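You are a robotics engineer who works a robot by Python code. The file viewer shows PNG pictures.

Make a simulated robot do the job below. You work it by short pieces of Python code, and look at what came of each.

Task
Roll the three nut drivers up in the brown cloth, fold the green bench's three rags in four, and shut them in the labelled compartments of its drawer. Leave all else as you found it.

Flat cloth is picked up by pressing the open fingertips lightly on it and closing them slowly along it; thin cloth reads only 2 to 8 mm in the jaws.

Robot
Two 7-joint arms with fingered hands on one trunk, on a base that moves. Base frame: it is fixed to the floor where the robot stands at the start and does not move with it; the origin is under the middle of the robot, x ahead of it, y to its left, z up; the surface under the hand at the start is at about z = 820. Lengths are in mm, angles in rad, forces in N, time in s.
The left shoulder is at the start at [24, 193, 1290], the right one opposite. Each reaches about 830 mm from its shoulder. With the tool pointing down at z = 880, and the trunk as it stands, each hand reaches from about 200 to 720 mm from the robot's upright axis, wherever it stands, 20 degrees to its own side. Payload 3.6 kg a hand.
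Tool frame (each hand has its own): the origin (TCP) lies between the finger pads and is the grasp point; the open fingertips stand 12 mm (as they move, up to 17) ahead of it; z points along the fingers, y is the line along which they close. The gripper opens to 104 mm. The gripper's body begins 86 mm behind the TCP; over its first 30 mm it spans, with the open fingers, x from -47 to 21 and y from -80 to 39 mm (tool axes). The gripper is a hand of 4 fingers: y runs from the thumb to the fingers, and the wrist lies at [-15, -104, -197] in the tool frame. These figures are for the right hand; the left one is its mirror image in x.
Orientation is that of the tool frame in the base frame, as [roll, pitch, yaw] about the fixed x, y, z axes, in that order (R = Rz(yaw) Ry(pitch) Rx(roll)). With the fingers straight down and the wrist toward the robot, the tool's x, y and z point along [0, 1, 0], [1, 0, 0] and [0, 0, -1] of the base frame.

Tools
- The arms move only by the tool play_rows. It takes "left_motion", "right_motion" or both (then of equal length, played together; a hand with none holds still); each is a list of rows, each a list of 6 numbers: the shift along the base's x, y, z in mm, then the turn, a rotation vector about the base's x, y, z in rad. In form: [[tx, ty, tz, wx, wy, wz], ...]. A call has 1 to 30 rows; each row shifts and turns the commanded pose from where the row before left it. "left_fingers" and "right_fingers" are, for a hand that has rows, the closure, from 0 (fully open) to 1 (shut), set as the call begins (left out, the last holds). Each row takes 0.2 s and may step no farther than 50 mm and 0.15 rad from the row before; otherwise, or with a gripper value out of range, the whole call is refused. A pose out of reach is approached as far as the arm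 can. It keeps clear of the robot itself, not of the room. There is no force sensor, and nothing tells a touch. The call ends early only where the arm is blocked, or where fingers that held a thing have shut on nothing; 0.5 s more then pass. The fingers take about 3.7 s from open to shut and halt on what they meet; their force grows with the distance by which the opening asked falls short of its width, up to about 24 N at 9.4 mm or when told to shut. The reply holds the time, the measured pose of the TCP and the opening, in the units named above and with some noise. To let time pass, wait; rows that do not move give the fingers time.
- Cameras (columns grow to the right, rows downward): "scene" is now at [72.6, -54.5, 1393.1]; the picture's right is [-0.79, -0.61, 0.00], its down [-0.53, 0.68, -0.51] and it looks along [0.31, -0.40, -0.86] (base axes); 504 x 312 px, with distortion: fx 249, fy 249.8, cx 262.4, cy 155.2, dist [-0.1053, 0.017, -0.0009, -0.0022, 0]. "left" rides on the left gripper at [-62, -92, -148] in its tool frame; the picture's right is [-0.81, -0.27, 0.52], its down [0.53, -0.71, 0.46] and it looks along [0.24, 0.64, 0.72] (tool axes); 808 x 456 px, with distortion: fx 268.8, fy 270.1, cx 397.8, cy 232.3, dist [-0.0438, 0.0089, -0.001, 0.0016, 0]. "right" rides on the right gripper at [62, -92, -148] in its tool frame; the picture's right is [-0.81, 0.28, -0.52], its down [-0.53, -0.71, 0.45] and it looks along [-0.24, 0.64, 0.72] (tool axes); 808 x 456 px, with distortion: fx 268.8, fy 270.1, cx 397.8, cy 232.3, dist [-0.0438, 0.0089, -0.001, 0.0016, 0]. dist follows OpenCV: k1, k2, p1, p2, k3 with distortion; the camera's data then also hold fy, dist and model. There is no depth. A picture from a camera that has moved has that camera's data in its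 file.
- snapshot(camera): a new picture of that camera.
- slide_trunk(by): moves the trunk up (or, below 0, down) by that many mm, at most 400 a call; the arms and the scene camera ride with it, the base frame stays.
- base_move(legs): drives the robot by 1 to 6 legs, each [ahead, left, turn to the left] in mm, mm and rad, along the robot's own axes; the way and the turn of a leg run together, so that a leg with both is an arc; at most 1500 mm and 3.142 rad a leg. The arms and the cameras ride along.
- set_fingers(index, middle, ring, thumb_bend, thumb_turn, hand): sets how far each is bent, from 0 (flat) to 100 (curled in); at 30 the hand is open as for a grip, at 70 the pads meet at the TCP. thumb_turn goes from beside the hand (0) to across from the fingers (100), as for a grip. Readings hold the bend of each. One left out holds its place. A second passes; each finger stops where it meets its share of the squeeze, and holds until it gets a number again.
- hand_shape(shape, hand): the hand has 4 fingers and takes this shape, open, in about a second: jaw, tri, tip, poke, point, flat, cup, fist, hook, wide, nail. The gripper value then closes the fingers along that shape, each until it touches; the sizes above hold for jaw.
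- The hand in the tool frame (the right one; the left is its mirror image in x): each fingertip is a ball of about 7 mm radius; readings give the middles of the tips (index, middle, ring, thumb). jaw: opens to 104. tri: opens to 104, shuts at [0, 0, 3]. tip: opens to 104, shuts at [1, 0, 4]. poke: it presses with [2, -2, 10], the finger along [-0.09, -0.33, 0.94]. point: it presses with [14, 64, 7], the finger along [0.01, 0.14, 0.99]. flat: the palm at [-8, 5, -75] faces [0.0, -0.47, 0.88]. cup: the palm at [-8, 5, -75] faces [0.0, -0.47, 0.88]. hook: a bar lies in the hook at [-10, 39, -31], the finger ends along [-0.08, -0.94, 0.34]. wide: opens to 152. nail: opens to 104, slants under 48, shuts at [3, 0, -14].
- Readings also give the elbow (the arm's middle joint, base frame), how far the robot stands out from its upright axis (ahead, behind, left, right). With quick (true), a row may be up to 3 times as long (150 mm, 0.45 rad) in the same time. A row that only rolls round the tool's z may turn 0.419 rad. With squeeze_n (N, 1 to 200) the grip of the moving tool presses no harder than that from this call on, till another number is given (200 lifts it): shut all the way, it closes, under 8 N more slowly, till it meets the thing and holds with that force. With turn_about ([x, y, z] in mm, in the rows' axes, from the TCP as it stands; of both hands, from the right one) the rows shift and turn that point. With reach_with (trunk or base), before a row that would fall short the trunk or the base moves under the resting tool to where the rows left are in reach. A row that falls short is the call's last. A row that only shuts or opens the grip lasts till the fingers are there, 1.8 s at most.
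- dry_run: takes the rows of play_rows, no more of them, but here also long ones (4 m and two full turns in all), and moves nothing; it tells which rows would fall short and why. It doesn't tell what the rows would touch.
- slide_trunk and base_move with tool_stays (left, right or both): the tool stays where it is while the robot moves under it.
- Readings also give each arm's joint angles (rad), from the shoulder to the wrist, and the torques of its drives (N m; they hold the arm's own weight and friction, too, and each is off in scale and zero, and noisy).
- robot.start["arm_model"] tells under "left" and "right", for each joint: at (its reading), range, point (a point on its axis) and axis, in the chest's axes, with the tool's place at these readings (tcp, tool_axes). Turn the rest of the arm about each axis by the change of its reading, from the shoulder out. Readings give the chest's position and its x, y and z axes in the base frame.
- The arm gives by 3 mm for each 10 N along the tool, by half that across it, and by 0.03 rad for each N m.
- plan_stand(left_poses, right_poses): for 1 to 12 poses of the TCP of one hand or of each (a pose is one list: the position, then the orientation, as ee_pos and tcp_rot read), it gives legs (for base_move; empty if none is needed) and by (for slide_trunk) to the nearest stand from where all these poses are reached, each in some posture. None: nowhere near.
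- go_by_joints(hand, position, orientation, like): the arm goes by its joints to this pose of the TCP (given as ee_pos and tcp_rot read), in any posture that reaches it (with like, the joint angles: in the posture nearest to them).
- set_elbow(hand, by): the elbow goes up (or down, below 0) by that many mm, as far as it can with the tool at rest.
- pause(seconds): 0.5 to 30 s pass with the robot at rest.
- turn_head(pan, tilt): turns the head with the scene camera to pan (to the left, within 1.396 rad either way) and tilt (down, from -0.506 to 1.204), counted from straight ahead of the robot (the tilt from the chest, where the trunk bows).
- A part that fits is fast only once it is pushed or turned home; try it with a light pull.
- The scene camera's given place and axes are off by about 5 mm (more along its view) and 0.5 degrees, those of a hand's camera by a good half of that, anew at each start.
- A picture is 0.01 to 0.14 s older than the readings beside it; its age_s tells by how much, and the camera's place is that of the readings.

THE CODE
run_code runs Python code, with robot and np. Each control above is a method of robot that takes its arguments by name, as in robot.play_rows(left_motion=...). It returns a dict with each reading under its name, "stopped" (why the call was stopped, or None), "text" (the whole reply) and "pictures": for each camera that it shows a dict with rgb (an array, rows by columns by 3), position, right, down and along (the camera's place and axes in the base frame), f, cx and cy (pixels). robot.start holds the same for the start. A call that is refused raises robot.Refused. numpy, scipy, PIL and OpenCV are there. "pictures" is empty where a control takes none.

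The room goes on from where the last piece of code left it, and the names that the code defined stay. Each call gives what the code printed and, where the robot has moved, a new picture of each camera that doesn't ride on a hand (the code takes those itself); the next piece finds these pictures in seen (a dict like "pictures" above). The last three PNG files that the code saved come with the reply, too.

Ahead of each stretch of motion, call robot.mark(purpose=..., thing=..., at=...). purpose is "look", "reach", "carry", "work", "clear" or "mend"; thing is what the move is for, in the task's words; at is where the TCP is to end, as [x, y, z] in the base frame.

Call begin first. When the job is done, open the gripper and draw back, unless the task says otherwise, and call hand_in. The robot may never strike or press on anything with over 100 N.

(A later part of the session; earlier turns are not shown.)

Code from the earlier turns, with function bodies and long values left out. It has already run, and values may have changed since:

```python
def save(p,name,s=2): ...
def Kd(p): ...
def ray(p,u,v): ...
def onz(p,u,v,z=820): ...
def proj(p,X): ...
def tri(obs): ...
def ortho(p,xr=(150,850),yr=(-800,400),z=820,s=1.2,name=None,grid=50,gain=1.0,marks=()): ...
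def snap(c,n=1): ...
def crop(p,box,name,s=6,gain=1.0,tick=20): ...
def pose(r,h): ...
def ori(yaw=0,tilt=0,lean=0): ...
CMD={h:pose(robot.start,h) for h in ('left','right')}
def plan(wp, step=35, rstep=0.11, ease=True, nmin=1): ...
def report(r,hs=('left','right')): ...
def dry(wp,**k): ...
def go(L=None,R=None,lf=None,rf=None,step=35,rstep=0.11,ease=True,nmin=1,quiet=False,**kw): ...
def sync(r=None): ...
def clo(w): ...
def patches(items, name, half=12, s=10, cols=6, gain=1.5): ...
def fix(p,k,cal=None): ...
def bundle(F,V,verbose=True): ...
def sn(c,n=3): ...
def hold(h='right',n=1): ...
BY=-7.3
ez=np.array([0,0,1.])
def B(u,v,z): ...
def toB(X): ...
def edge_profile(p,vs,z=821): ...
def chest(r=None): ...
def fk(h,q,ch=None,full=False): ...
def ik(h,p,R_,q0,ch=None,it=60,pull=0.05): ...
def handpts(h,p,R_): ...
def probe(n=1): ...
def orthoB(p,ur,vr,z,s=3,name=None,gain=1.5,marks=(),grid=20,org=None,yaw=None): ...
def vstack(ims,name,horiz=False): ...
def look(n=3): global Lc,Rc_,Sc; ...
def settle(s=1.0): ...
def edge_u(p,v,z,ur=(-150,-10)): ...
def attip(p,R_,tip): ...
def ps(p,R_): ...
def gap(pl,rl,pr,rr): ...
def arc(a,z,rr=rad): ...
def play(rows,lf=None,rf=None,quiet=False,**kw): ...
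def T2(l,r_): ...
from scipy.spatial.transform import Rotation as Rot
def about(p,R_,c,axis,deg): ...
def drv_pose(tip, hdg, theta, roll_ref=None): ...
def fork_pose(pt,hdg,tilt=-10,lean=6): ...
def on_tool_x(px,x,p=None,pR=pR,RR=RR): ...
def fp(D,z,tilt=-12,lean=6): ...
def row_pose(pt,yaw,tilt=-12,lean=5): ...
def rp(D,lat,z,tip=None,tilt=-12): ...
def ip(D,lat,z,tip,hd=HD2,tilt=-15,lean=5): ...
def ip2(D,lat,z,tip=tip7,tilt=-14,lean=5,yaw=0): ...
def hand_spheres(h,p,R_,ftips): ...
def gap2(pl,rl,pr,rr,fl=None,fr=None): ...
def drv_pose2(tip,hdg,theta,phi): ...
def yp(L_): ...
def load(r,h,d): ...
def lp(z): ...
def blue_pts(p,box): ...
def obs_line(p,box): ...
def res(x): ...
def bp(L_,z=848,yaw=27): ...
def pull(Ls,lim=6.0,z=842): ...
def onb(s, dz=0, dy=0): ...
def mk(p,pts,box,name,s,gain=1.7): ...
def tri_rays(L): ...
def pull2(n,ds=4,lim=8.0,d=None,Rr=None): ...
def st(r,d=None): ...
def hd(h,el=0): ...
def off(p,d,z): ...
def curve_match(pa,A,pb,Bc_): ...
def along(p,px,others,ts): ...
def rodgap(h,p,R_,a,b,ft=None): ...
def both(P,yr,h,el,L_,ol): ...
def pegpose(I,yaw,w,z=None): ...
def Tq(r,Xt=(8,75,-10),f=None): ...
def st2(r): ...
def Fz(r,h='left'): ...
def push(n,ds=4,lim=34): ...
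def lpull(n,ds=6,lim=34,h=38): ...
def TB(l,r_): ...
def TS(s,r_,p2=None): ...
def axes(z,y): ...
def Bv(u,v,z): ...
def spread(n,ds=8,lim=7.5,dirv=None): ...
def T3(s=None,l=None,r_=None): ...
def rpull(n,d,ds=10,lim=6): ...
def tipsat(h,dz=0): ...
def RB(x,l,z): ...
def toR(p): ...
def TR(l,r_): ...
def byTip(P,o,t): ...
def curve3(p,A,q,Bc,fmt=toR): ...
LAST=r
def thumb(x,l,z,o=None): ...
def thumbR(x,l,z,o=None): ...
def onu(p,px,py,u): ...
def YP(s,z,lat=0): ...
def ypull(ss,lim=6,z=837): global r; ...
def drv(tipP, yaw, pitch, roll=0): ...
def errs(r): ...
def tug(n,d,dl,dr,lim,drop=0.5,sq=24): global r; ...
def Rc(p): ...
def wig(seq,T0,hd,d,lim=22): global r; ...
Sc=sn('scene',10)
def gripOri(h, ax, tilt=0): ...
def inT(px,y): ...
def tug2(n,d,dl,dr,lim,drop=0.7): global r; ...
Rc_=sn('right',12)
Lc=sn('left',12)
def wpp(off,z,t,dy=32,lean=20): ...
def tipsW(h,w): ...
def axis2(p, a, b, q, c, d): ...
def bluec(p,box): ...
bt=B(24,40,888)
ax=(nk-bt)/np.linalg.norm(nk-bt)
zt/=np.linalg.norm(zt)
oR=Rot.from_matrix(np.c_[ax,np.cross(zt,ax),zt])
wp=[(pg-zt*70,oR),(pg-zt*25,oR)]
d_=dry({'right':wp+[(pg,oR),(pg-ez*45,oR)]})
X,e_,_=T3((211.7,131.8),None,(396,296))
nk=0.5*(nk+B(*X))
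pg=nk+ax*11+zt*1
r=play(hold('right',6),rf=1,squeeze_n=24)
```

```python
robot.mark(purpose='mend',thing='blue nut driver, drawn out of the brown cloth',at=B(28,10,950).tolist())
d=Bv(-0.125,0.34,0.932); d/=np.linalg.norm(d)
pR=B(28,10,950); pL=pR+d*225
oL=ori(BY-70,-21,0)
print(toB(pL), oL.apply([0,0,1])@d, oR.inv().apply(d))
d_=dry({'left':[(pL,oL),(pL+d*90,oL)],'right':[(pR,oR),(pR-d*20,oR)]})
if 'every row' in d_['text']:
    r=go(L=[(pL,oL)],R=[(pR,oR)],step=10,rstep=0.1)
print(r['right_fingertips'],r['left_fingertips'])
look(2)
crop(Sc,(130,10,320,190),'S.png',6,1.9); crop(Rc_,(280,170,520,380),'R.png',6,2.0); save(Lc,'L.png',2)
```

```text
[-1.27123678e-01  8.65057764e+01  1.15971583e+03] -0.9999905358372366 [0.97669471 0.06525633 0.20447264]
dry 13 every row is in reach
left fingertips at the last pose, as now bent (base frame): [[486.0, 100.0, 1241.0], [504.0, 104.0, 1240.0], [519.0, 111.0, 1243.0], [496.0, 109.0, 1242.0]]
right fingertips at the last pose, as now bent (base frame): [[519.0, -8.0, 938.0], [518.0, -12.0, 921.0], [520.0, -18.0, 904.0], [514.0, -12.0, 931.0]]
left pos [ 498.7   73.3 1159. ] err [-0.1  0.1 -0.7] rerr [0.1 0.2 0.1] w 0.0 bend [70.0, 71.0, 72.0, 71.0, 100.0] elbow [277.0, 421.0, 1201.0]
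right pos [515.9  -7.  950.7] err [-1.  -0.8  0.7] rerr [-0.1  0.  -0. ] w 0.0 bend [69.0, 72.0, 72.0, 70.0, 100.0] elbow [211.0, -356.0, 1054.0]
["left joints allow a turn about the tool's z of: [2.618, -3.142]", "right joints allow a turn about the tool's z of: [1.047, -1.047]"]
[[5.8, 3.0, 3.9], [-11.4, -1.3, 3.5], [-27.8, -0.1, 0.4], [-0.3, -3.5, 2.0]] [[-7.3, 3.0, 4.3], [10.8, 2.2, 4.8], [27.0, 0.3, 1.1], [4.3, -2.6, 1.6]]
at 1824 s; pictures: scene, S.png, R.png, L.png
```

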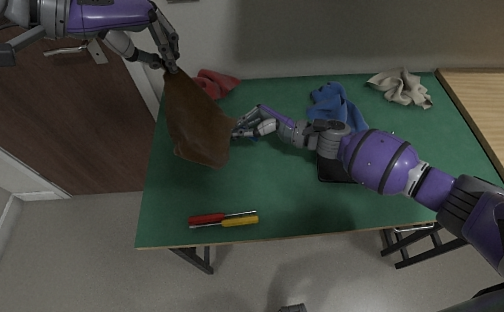

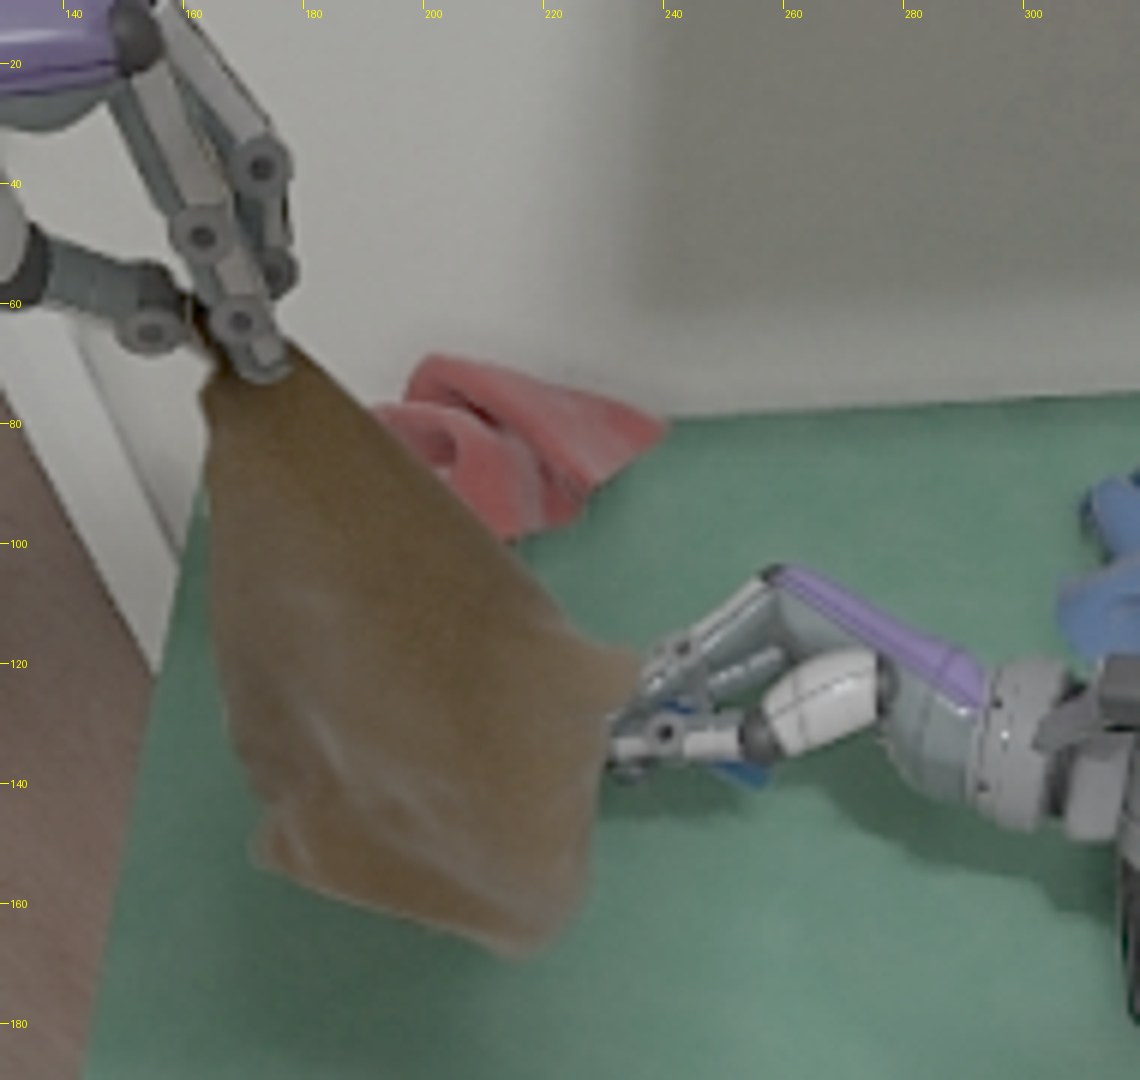

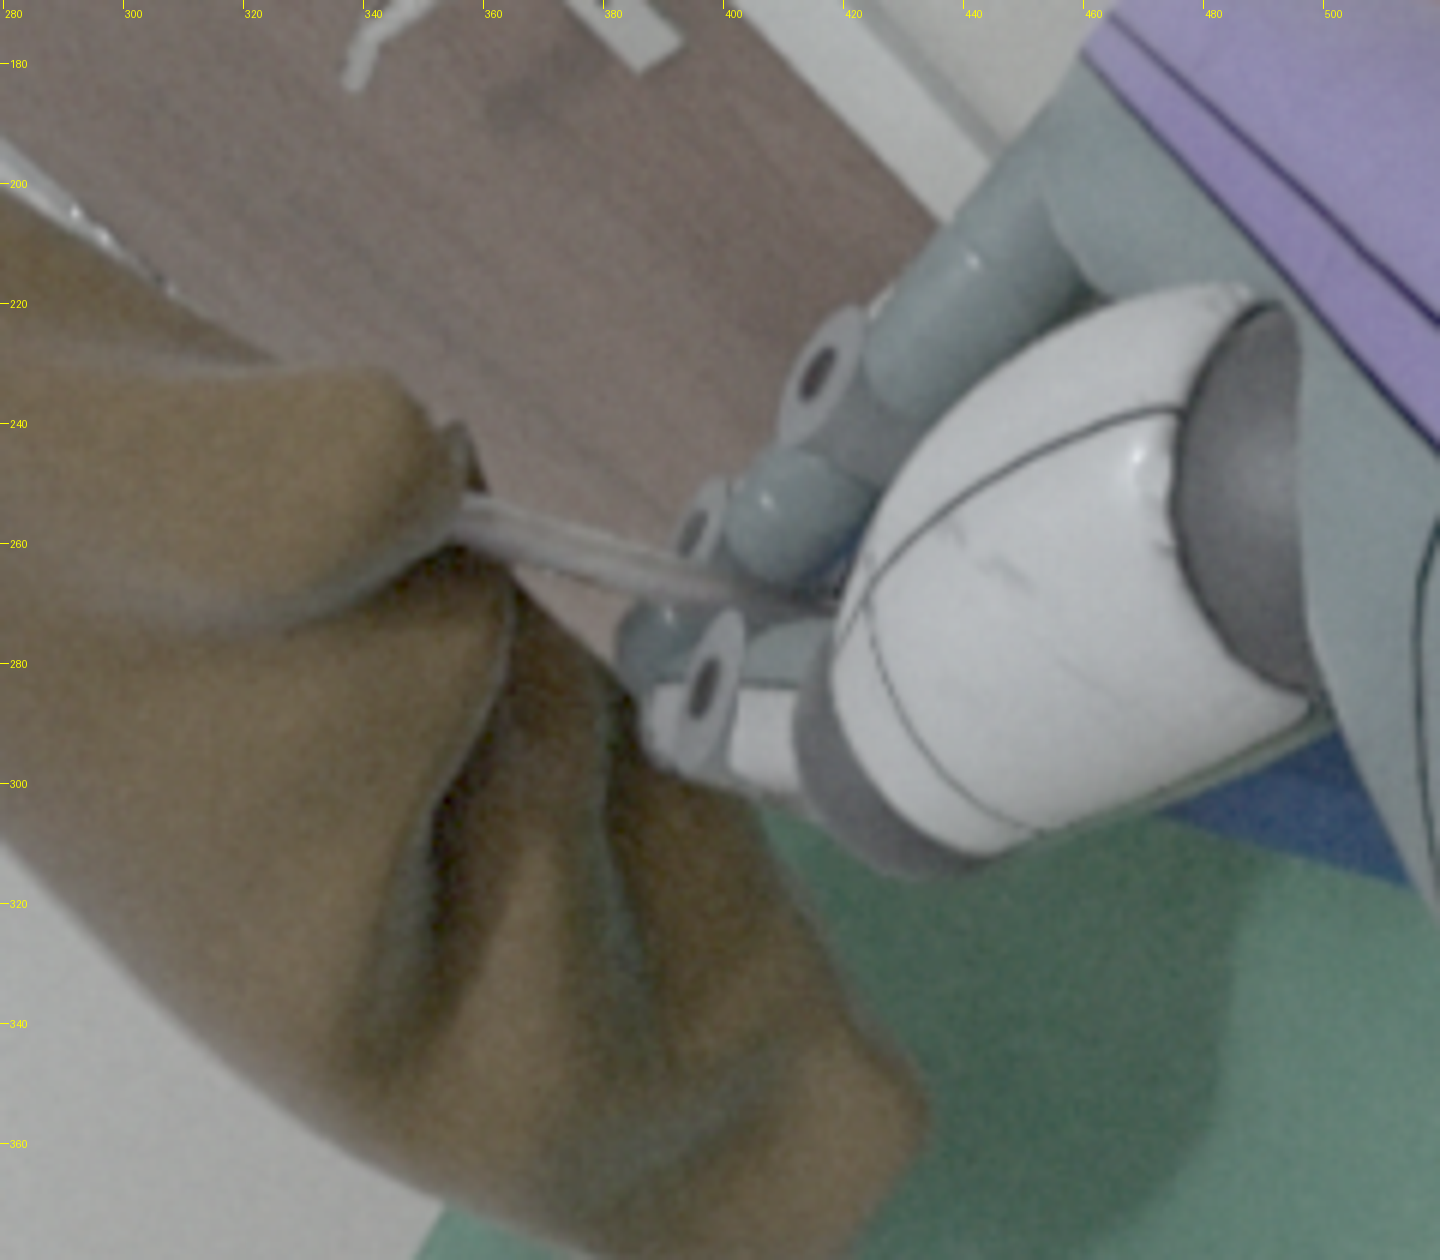

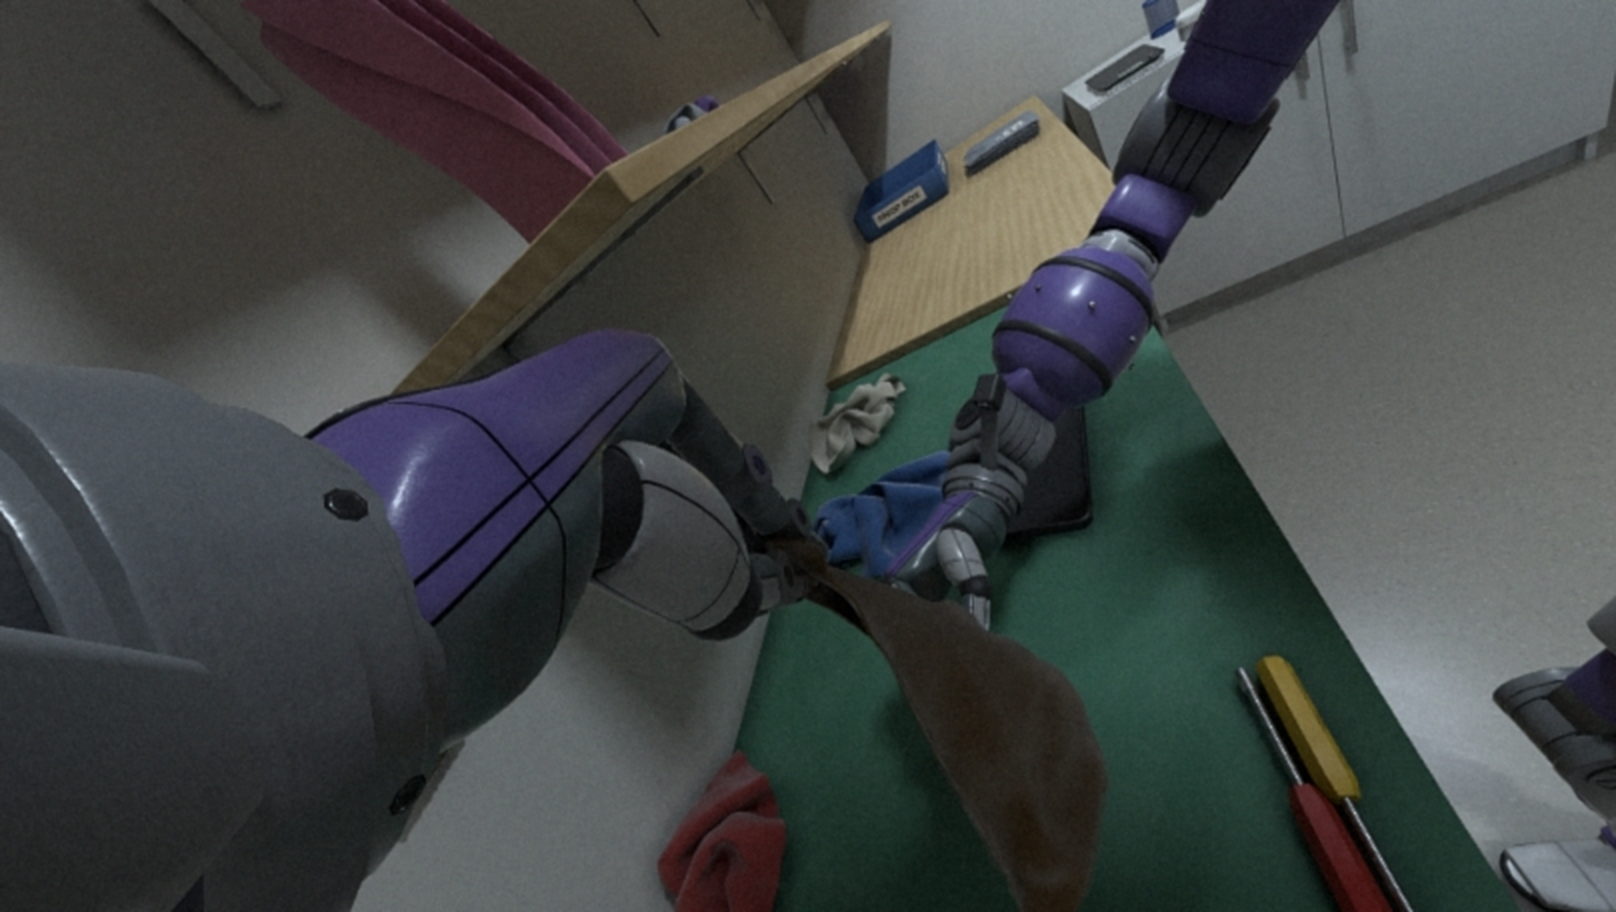

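```python
tug2(10,d,5,1.5,10.5,drop=0.6)
print(np.linalg.norm(CMD['left'][0]-CMD['right'][0]),r['right_fingertips'],r['left_fingertips'])
look(2)
crop(Sc,(130,0,320,190),'S.png',6,1.9); crop(Rc_,(280,170,520,380),'R.png',6,2.0)
```

```text
0 e 2.8 thumb [-0.5, -0.8, 1.7] idx [5.6, 5.9, 5.0] [70.0, 71.0, 72.0, 71.0] -0.16 None
1 e 4.7 thumb [1.3, -1.0, 0.5] idx [7.0, 4.9, 4.5] [70.0, 71.0, 72.0, 71.0] -0.39 None
2 e 5.6 thumb [0.7, -0.9, 2.0] idx [7.0, 4.9, 4.5] [70.0, 71.0, 72.0, 71.0] -0.56 None
3 e 8.9 thumb [0.6, -2.5, 1.7] idx [7.1, 3.1, 5.2] [70.0, 71.0, 72.0, 71.0] -0.87 None
4 e 11.4 thumb [1.7, -0.4, 2.0] idx [6.1, 5.3, 5.2] [70.0, 71.0, 72.0, 71.0] -1.19 None
257.50000000000045 [[6.1, 5.3, 5.2], [-10.2, -3.8, 0.5], [-28.4, -1.2, 0.6], [1.7, -0.4, 2.0]] [[-7.3, 3.0, 4.3], [10.8, 2.2, 4.8], [27.0, 0.3, 1.1], [4.3, -2.6, 1.6]]
at 1833 s; pictures: scene, S.png, R.png
```

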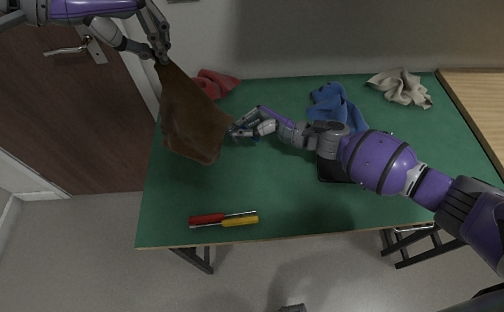

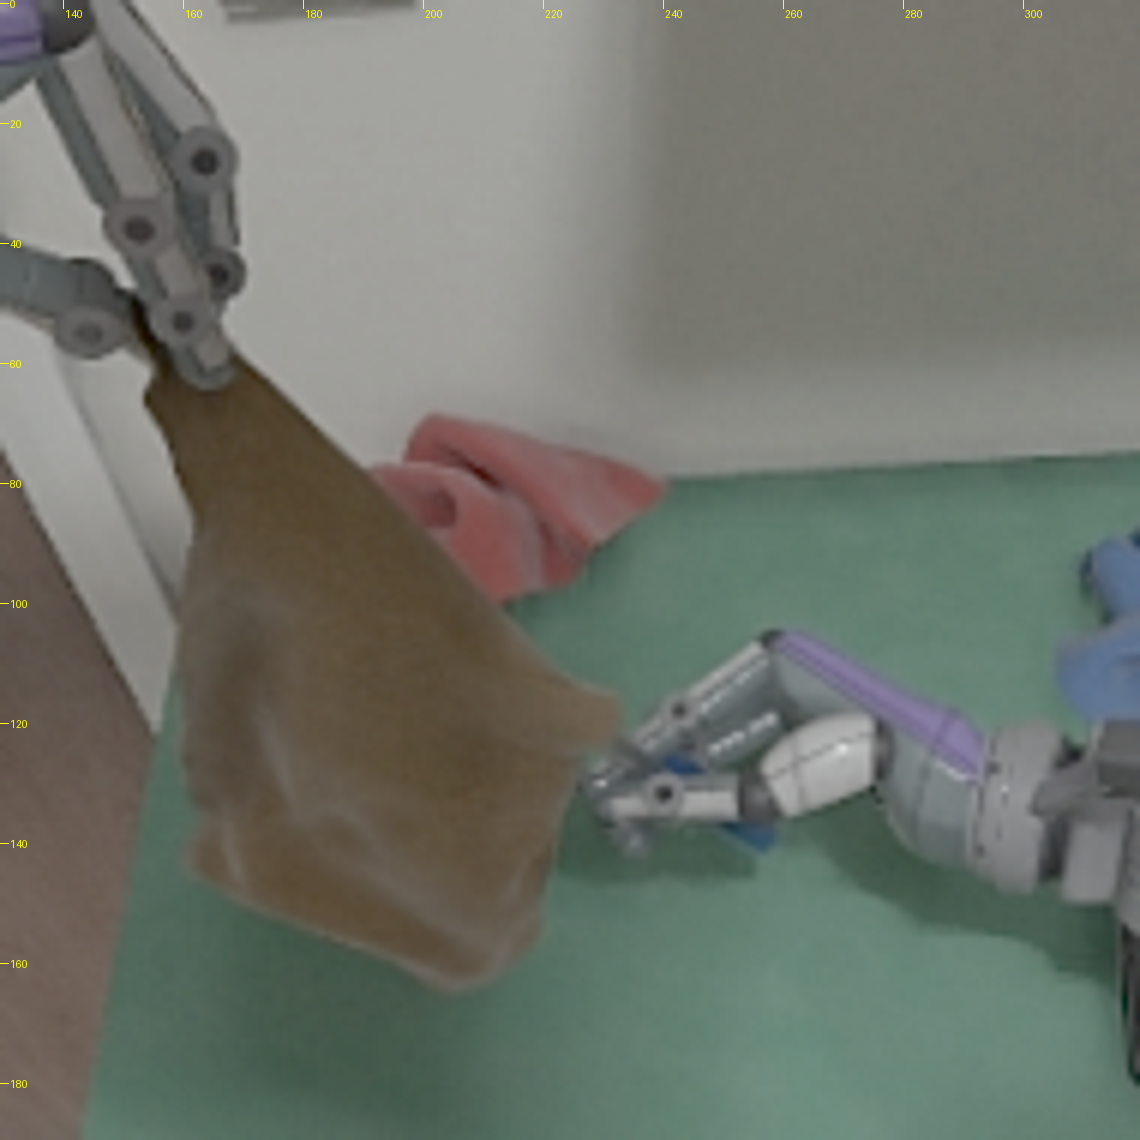

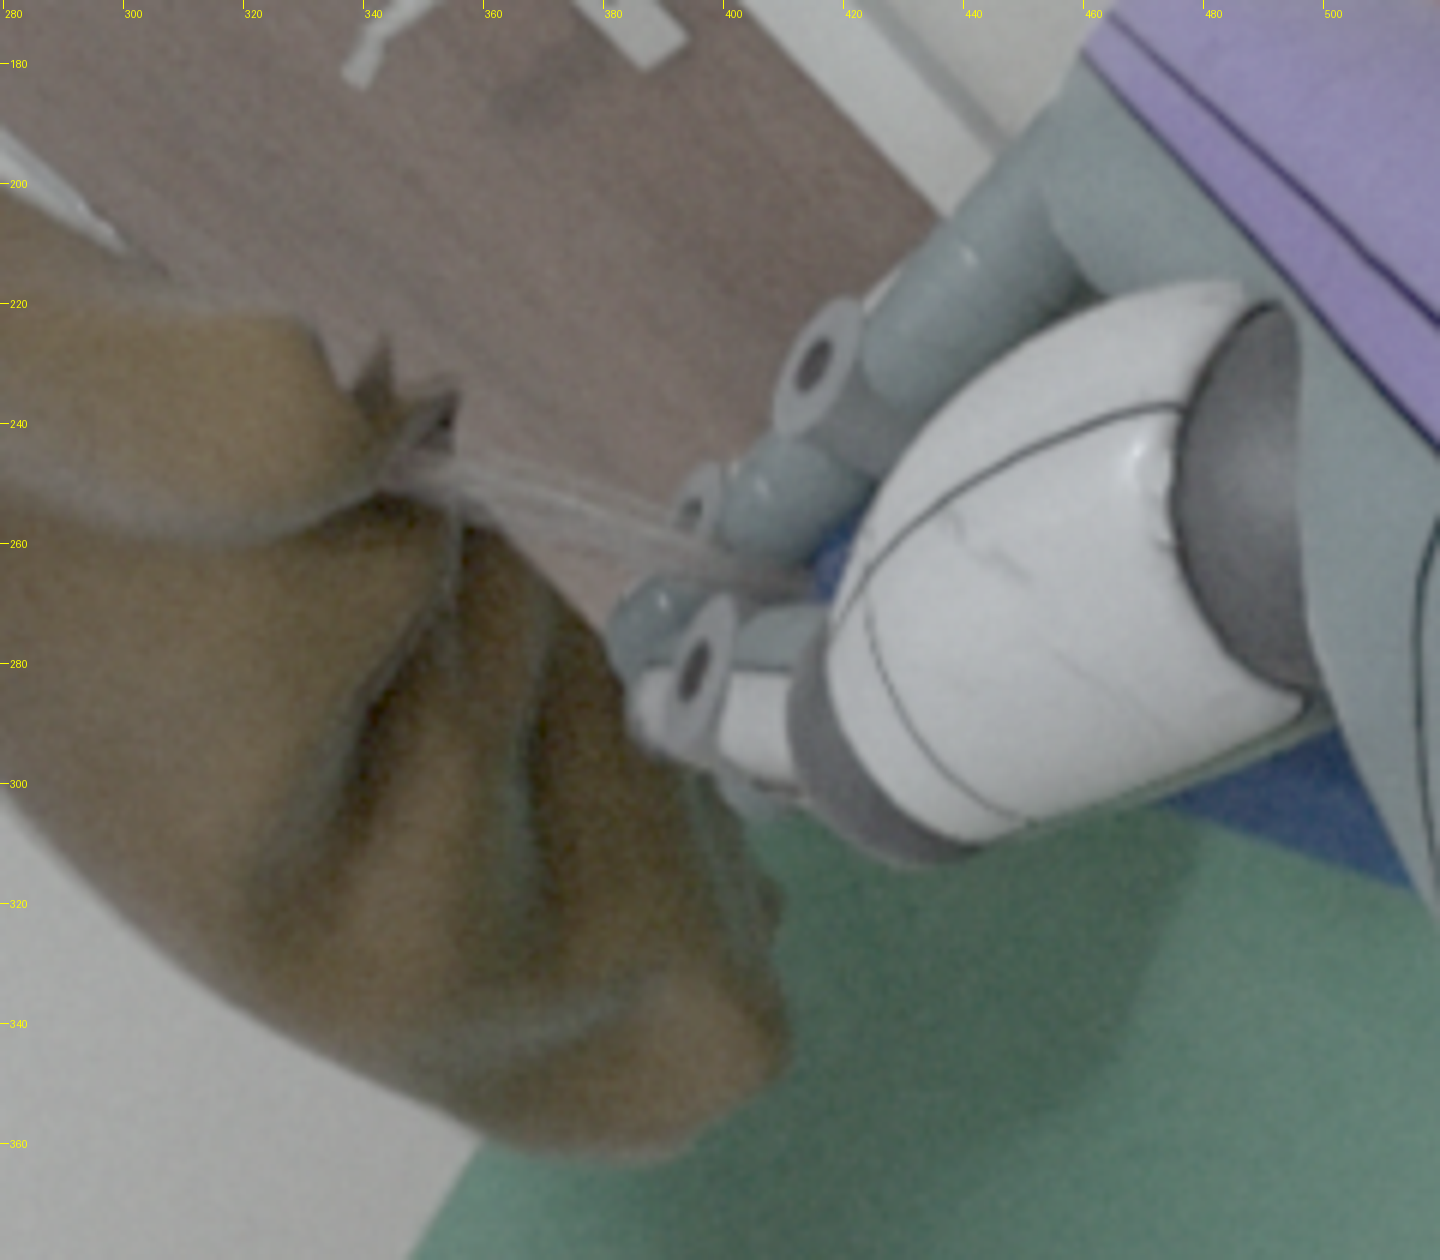

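```python
tug2(9,d,4,1,23,drop=0.75)
print(np.linalg.norm(CMD['left'][0]-CMD['right'][0]),r['right_fingertips'],r['left_fingertips'])
look(2)
crop(Sc,(100,0,320,220),'S.png',5,1.9); crop(Rc_,(240,150,520,380),'R.png',5,2.0); crop(Lc,(340,230,560,456),'L.png',5,2.0)
```

```text
0 e 12.6 thumb [0.8, -1.3, 1.4] idx [6.1, 5.3, 5.2] [70.0, 71.0, 72.0, 71.0] -1.4 None
1 e 14.9 thumb [0.8, -1.3, 1.4] idx [6.1, 5.3, 5.2] [70.0, 71.0, 72.0, 71.0] -1.73 None
2 e 16.6 thumb [1.7, -0.1, 1.1] idx [7.2, 6.2, 4.5] [70.0, 71.0, 72.0, 71.0] -1.83 None
3 e 19.5 thumb [1.7, -0.1, 1.1] idx [7.2, 6.2, 4.5] [70.0, 71.0, 72.0, 71.0] -2.37 None
4 e 22.0 thumb [1.7, -0.1, 1.1] idx [7.2, 6.2, 4.5] [69.0, 71.0, 72.0, 72.0] -2.74 None
5 e 24.3 thumb [1.7, -0.1, 1.1] idx [7.2, 6.2, 4.5] [69.0, 71.0, 72.0, 72.0] -3.11 None
287.5000000000008 [[7.2, 6.2, 4.5], [-10.6, -5.4, 1.4], [-27.1, -3.8, -2.3], [1.7, -0.1, 1.1]] [[-7.3, 3.0, 4.3], [10.8, 2.2, 4.8], [27.0, 0.3, 1.1], [4.9, -3.0, 0.7]]
at 1838 s; pictures: scene, S.png, R.png, L.png
```

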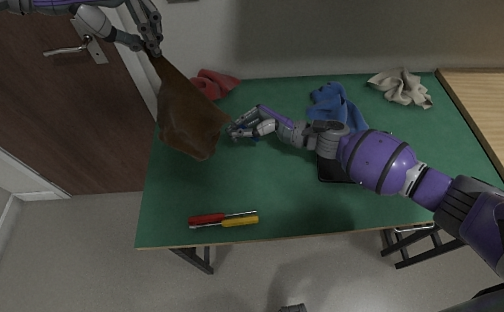

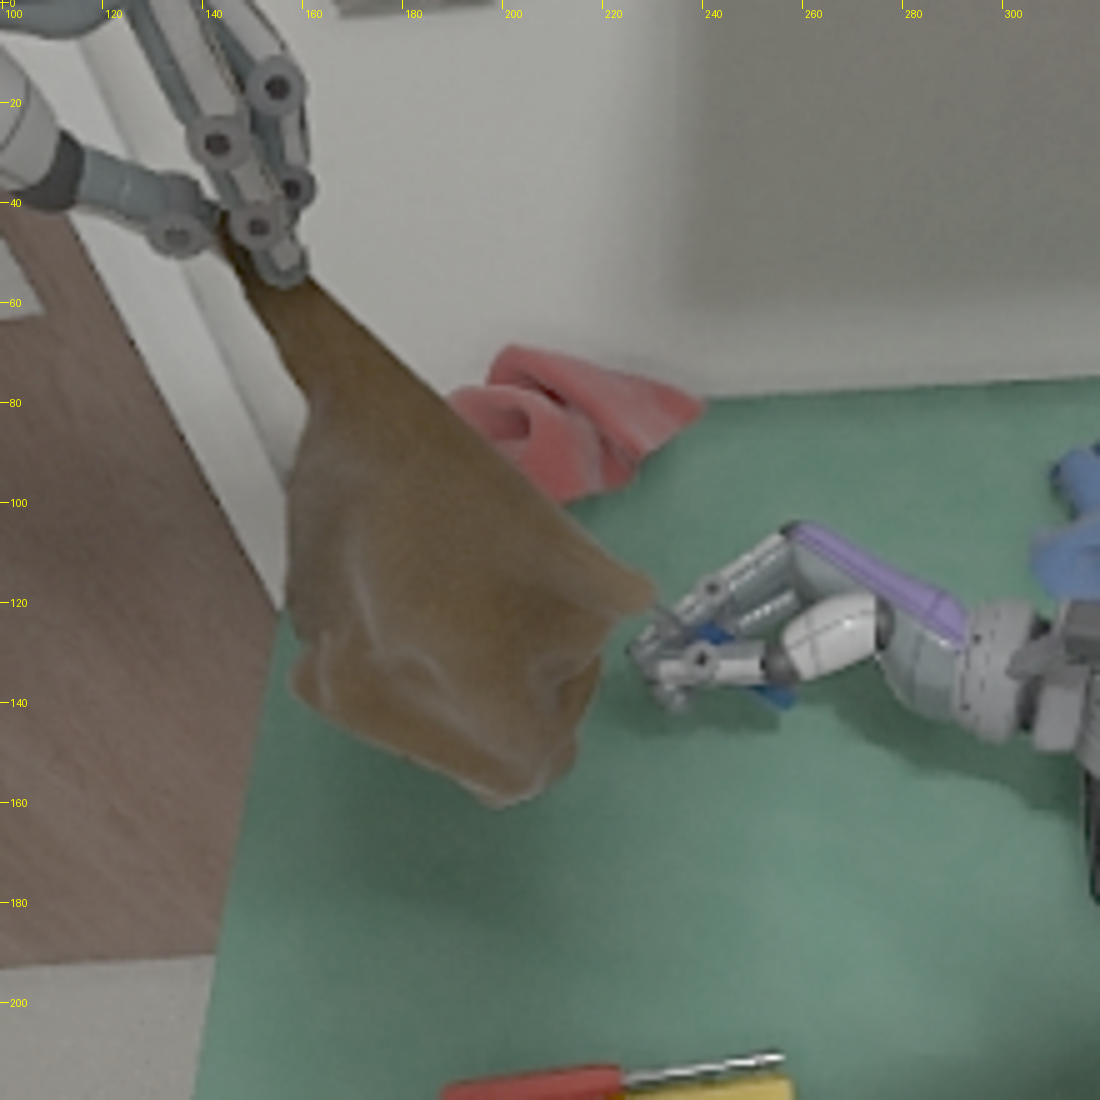

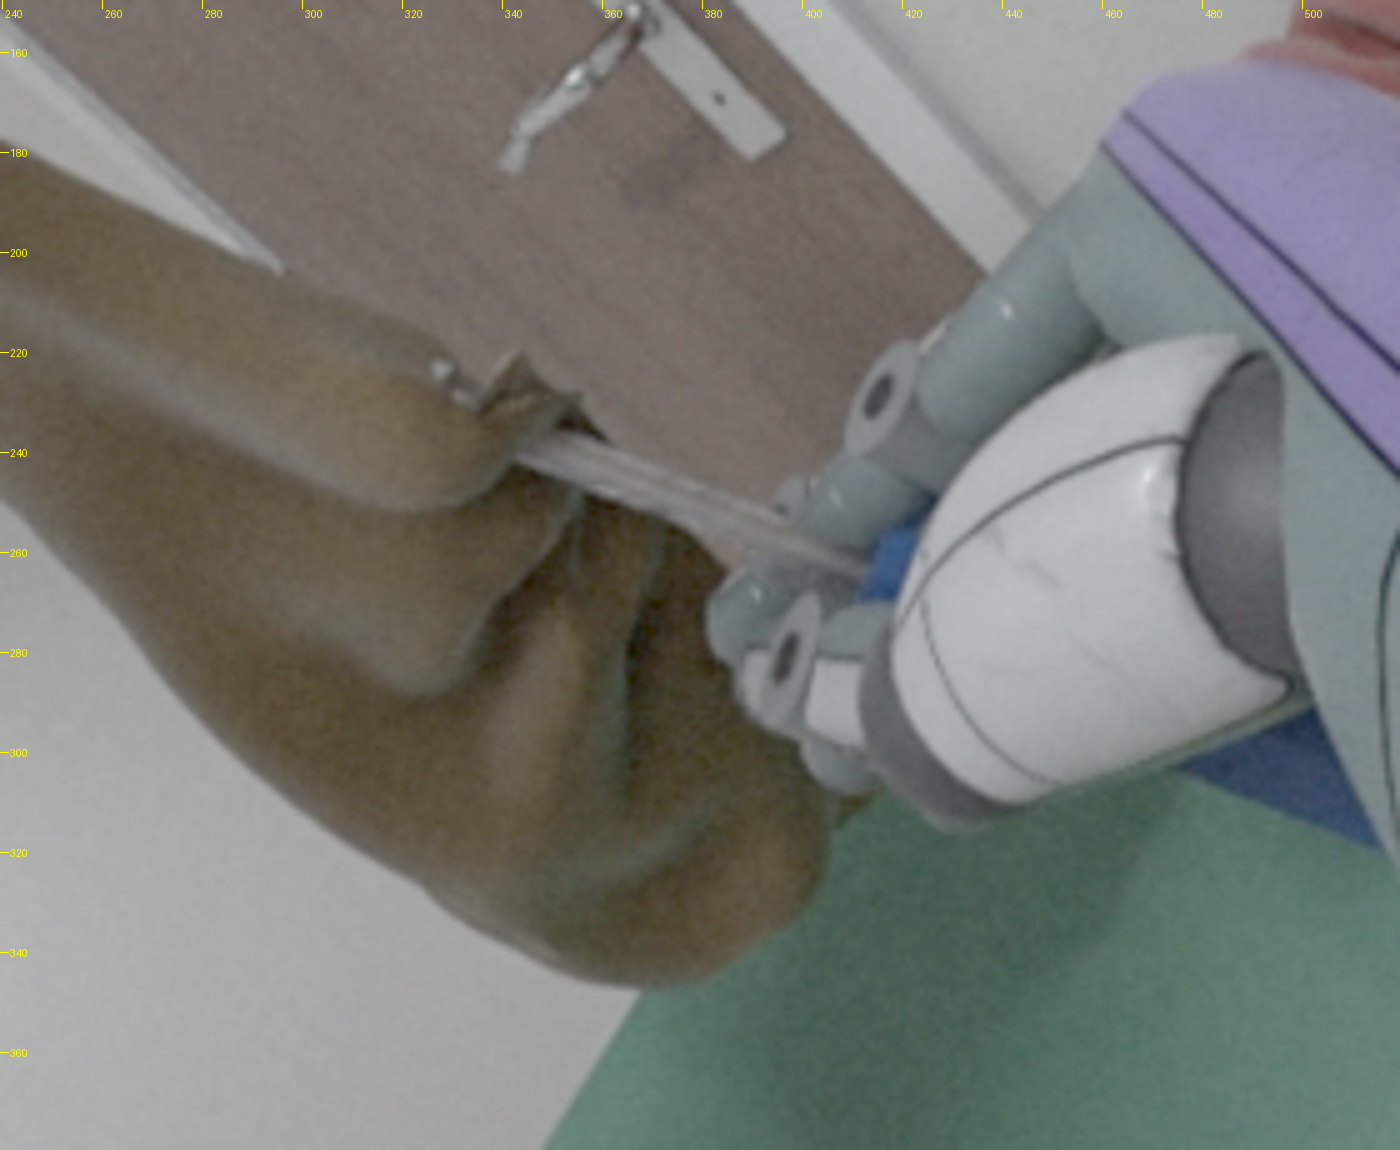

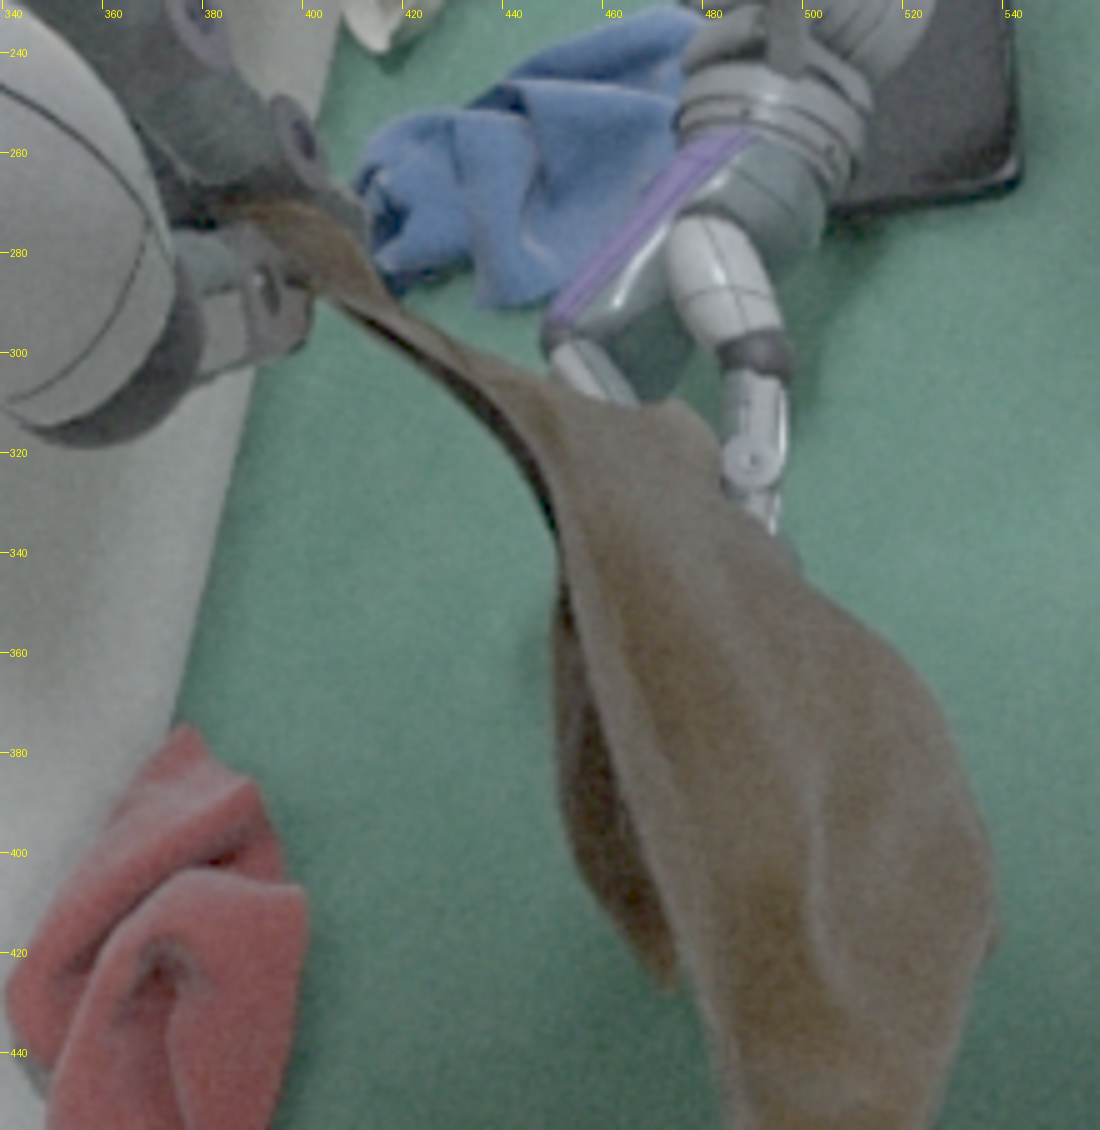

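```python
tug2(8,d,3.5,1,36,drop=0.85)
print(np.linalg.norm(CMD['left'][0]-CMD['right'][0]),r['right_fingertips'],r['left_fingertips'])
look(2)
crop(Sc,(100,0,320,220),'S.png',5,1.9); crop(Rc_,(240,150,520,380),'R.png',5,2.0); crop(Lc,(340,230,560,456),'L.png',5,2.0)
```

```text
0 e 26.1 thumb [1.7, -0.1, 1.1] idx [7.2, 6.2, 4.5] [69.0, 71.0, 72.0, 72.0] -3.28 None
1 e 0.8 thumb [-0.2, -0.1, 1.0] idx [5.2, 6.7, 5.6] [73.0, 69.0, 71.0, 74.0] 0.6 None
296.5000000000009 [[5.2, 6.7, 5.6], [-10.3, -3.8, 1.2], [-27.0, -3.4, -1.9], [-0.2, -0.1, 1.0]] [[-4.7, -6.0, 0.2], [11.7, 6.2, 4.5], [26.1, 4.1, -0.1], [6.2, 2.5, -1.0]]
at 1842 s; pictures: scene, S.png, R.png, L.png
```

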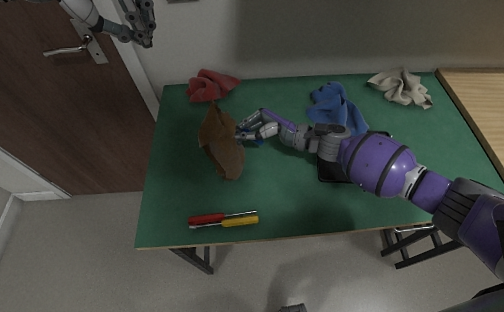

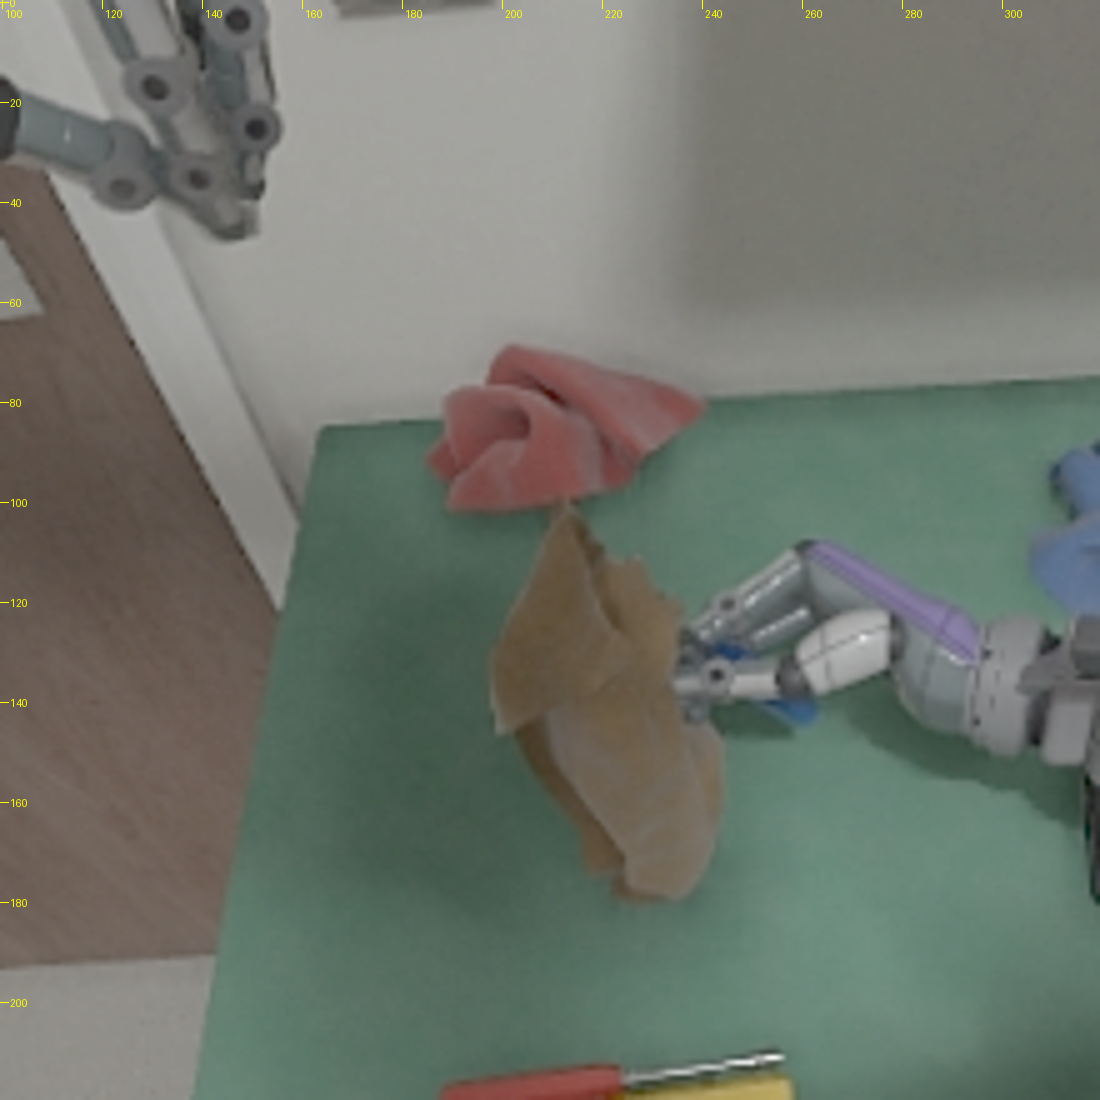

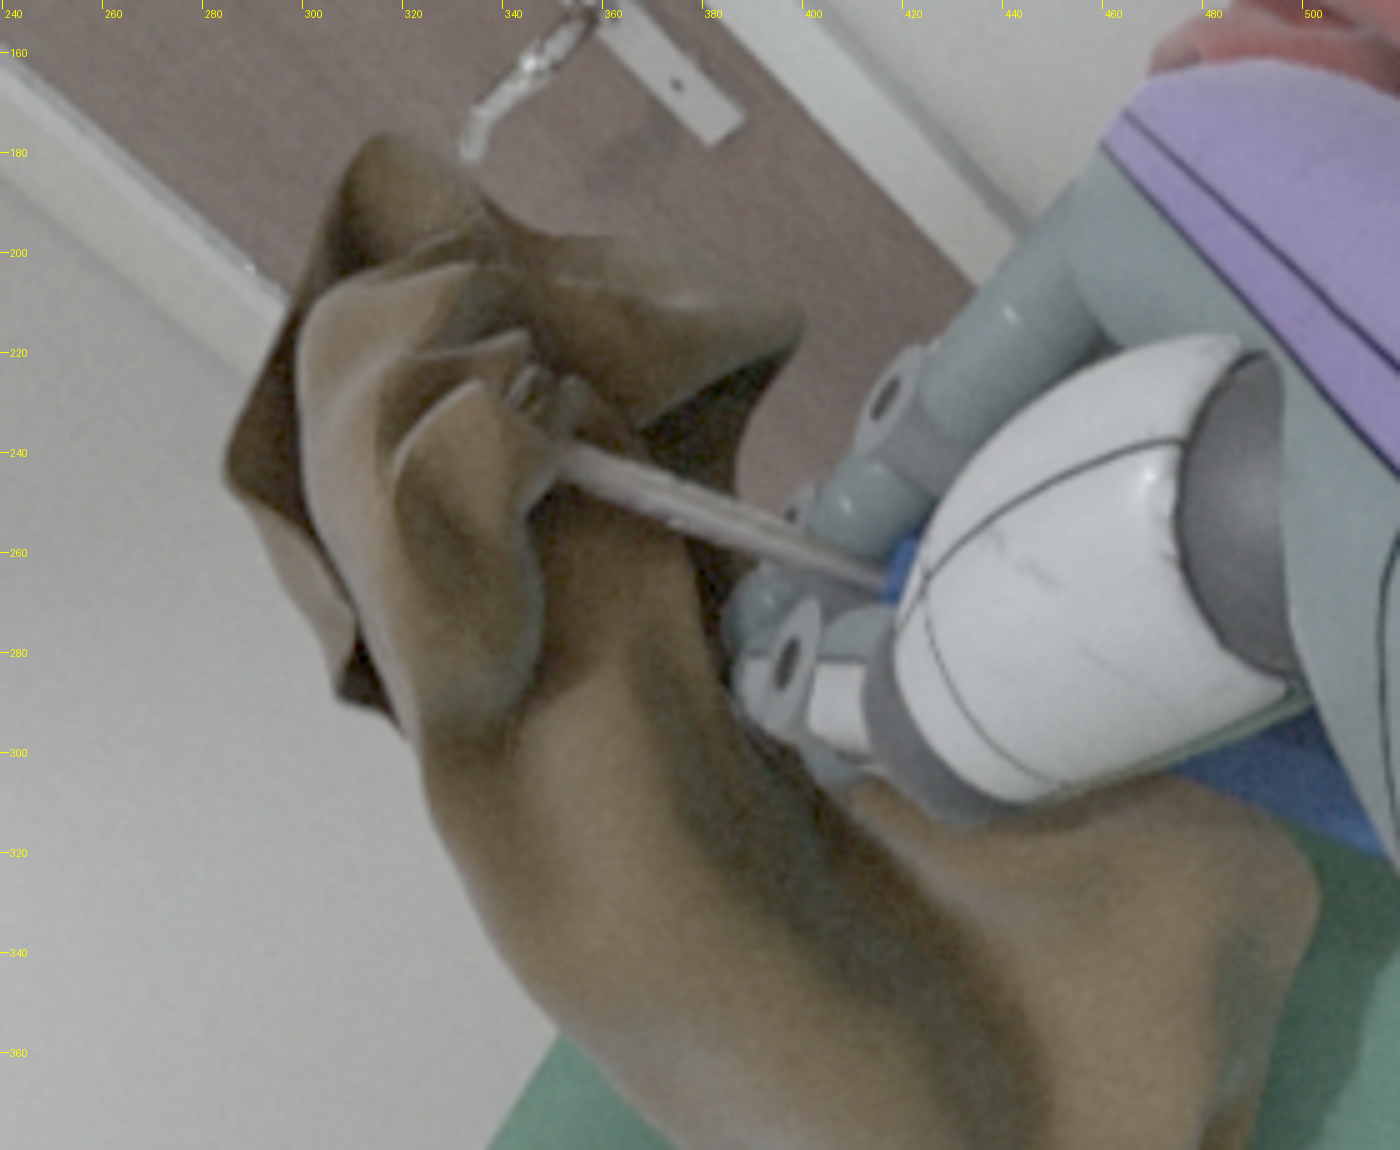

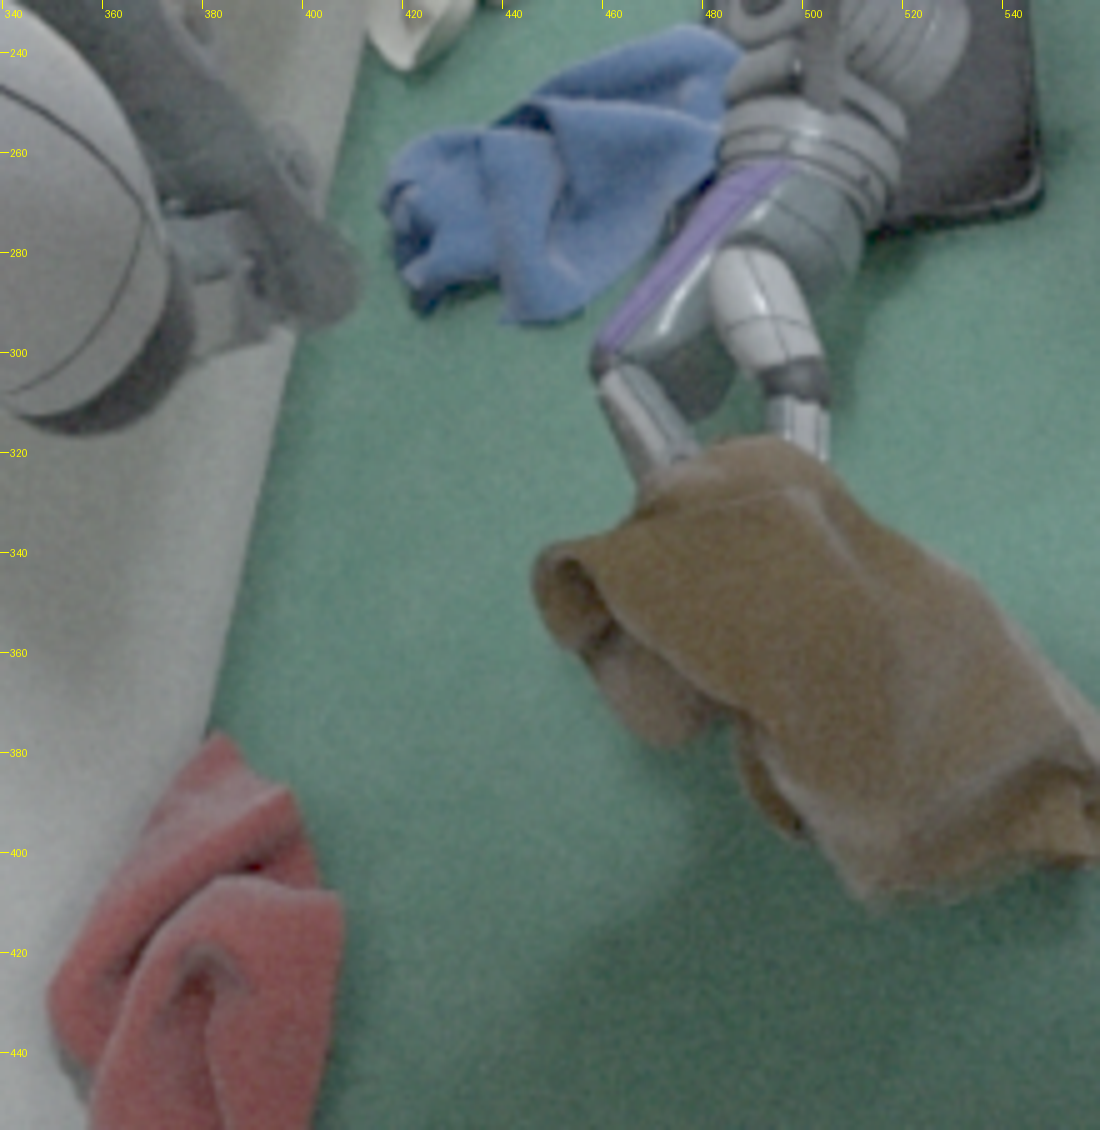

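```python
look(4)
crop(Sc,(180,90,280,190),'S.png',11,2.0); crop(Rc_,(250,150,530,456),'R.png',4,2.2); crop(Lc,(420,290,600,440),'L.png',8,2.2)
```

```text
at 1842 s; pictures: S.png, R.png, L.png
```

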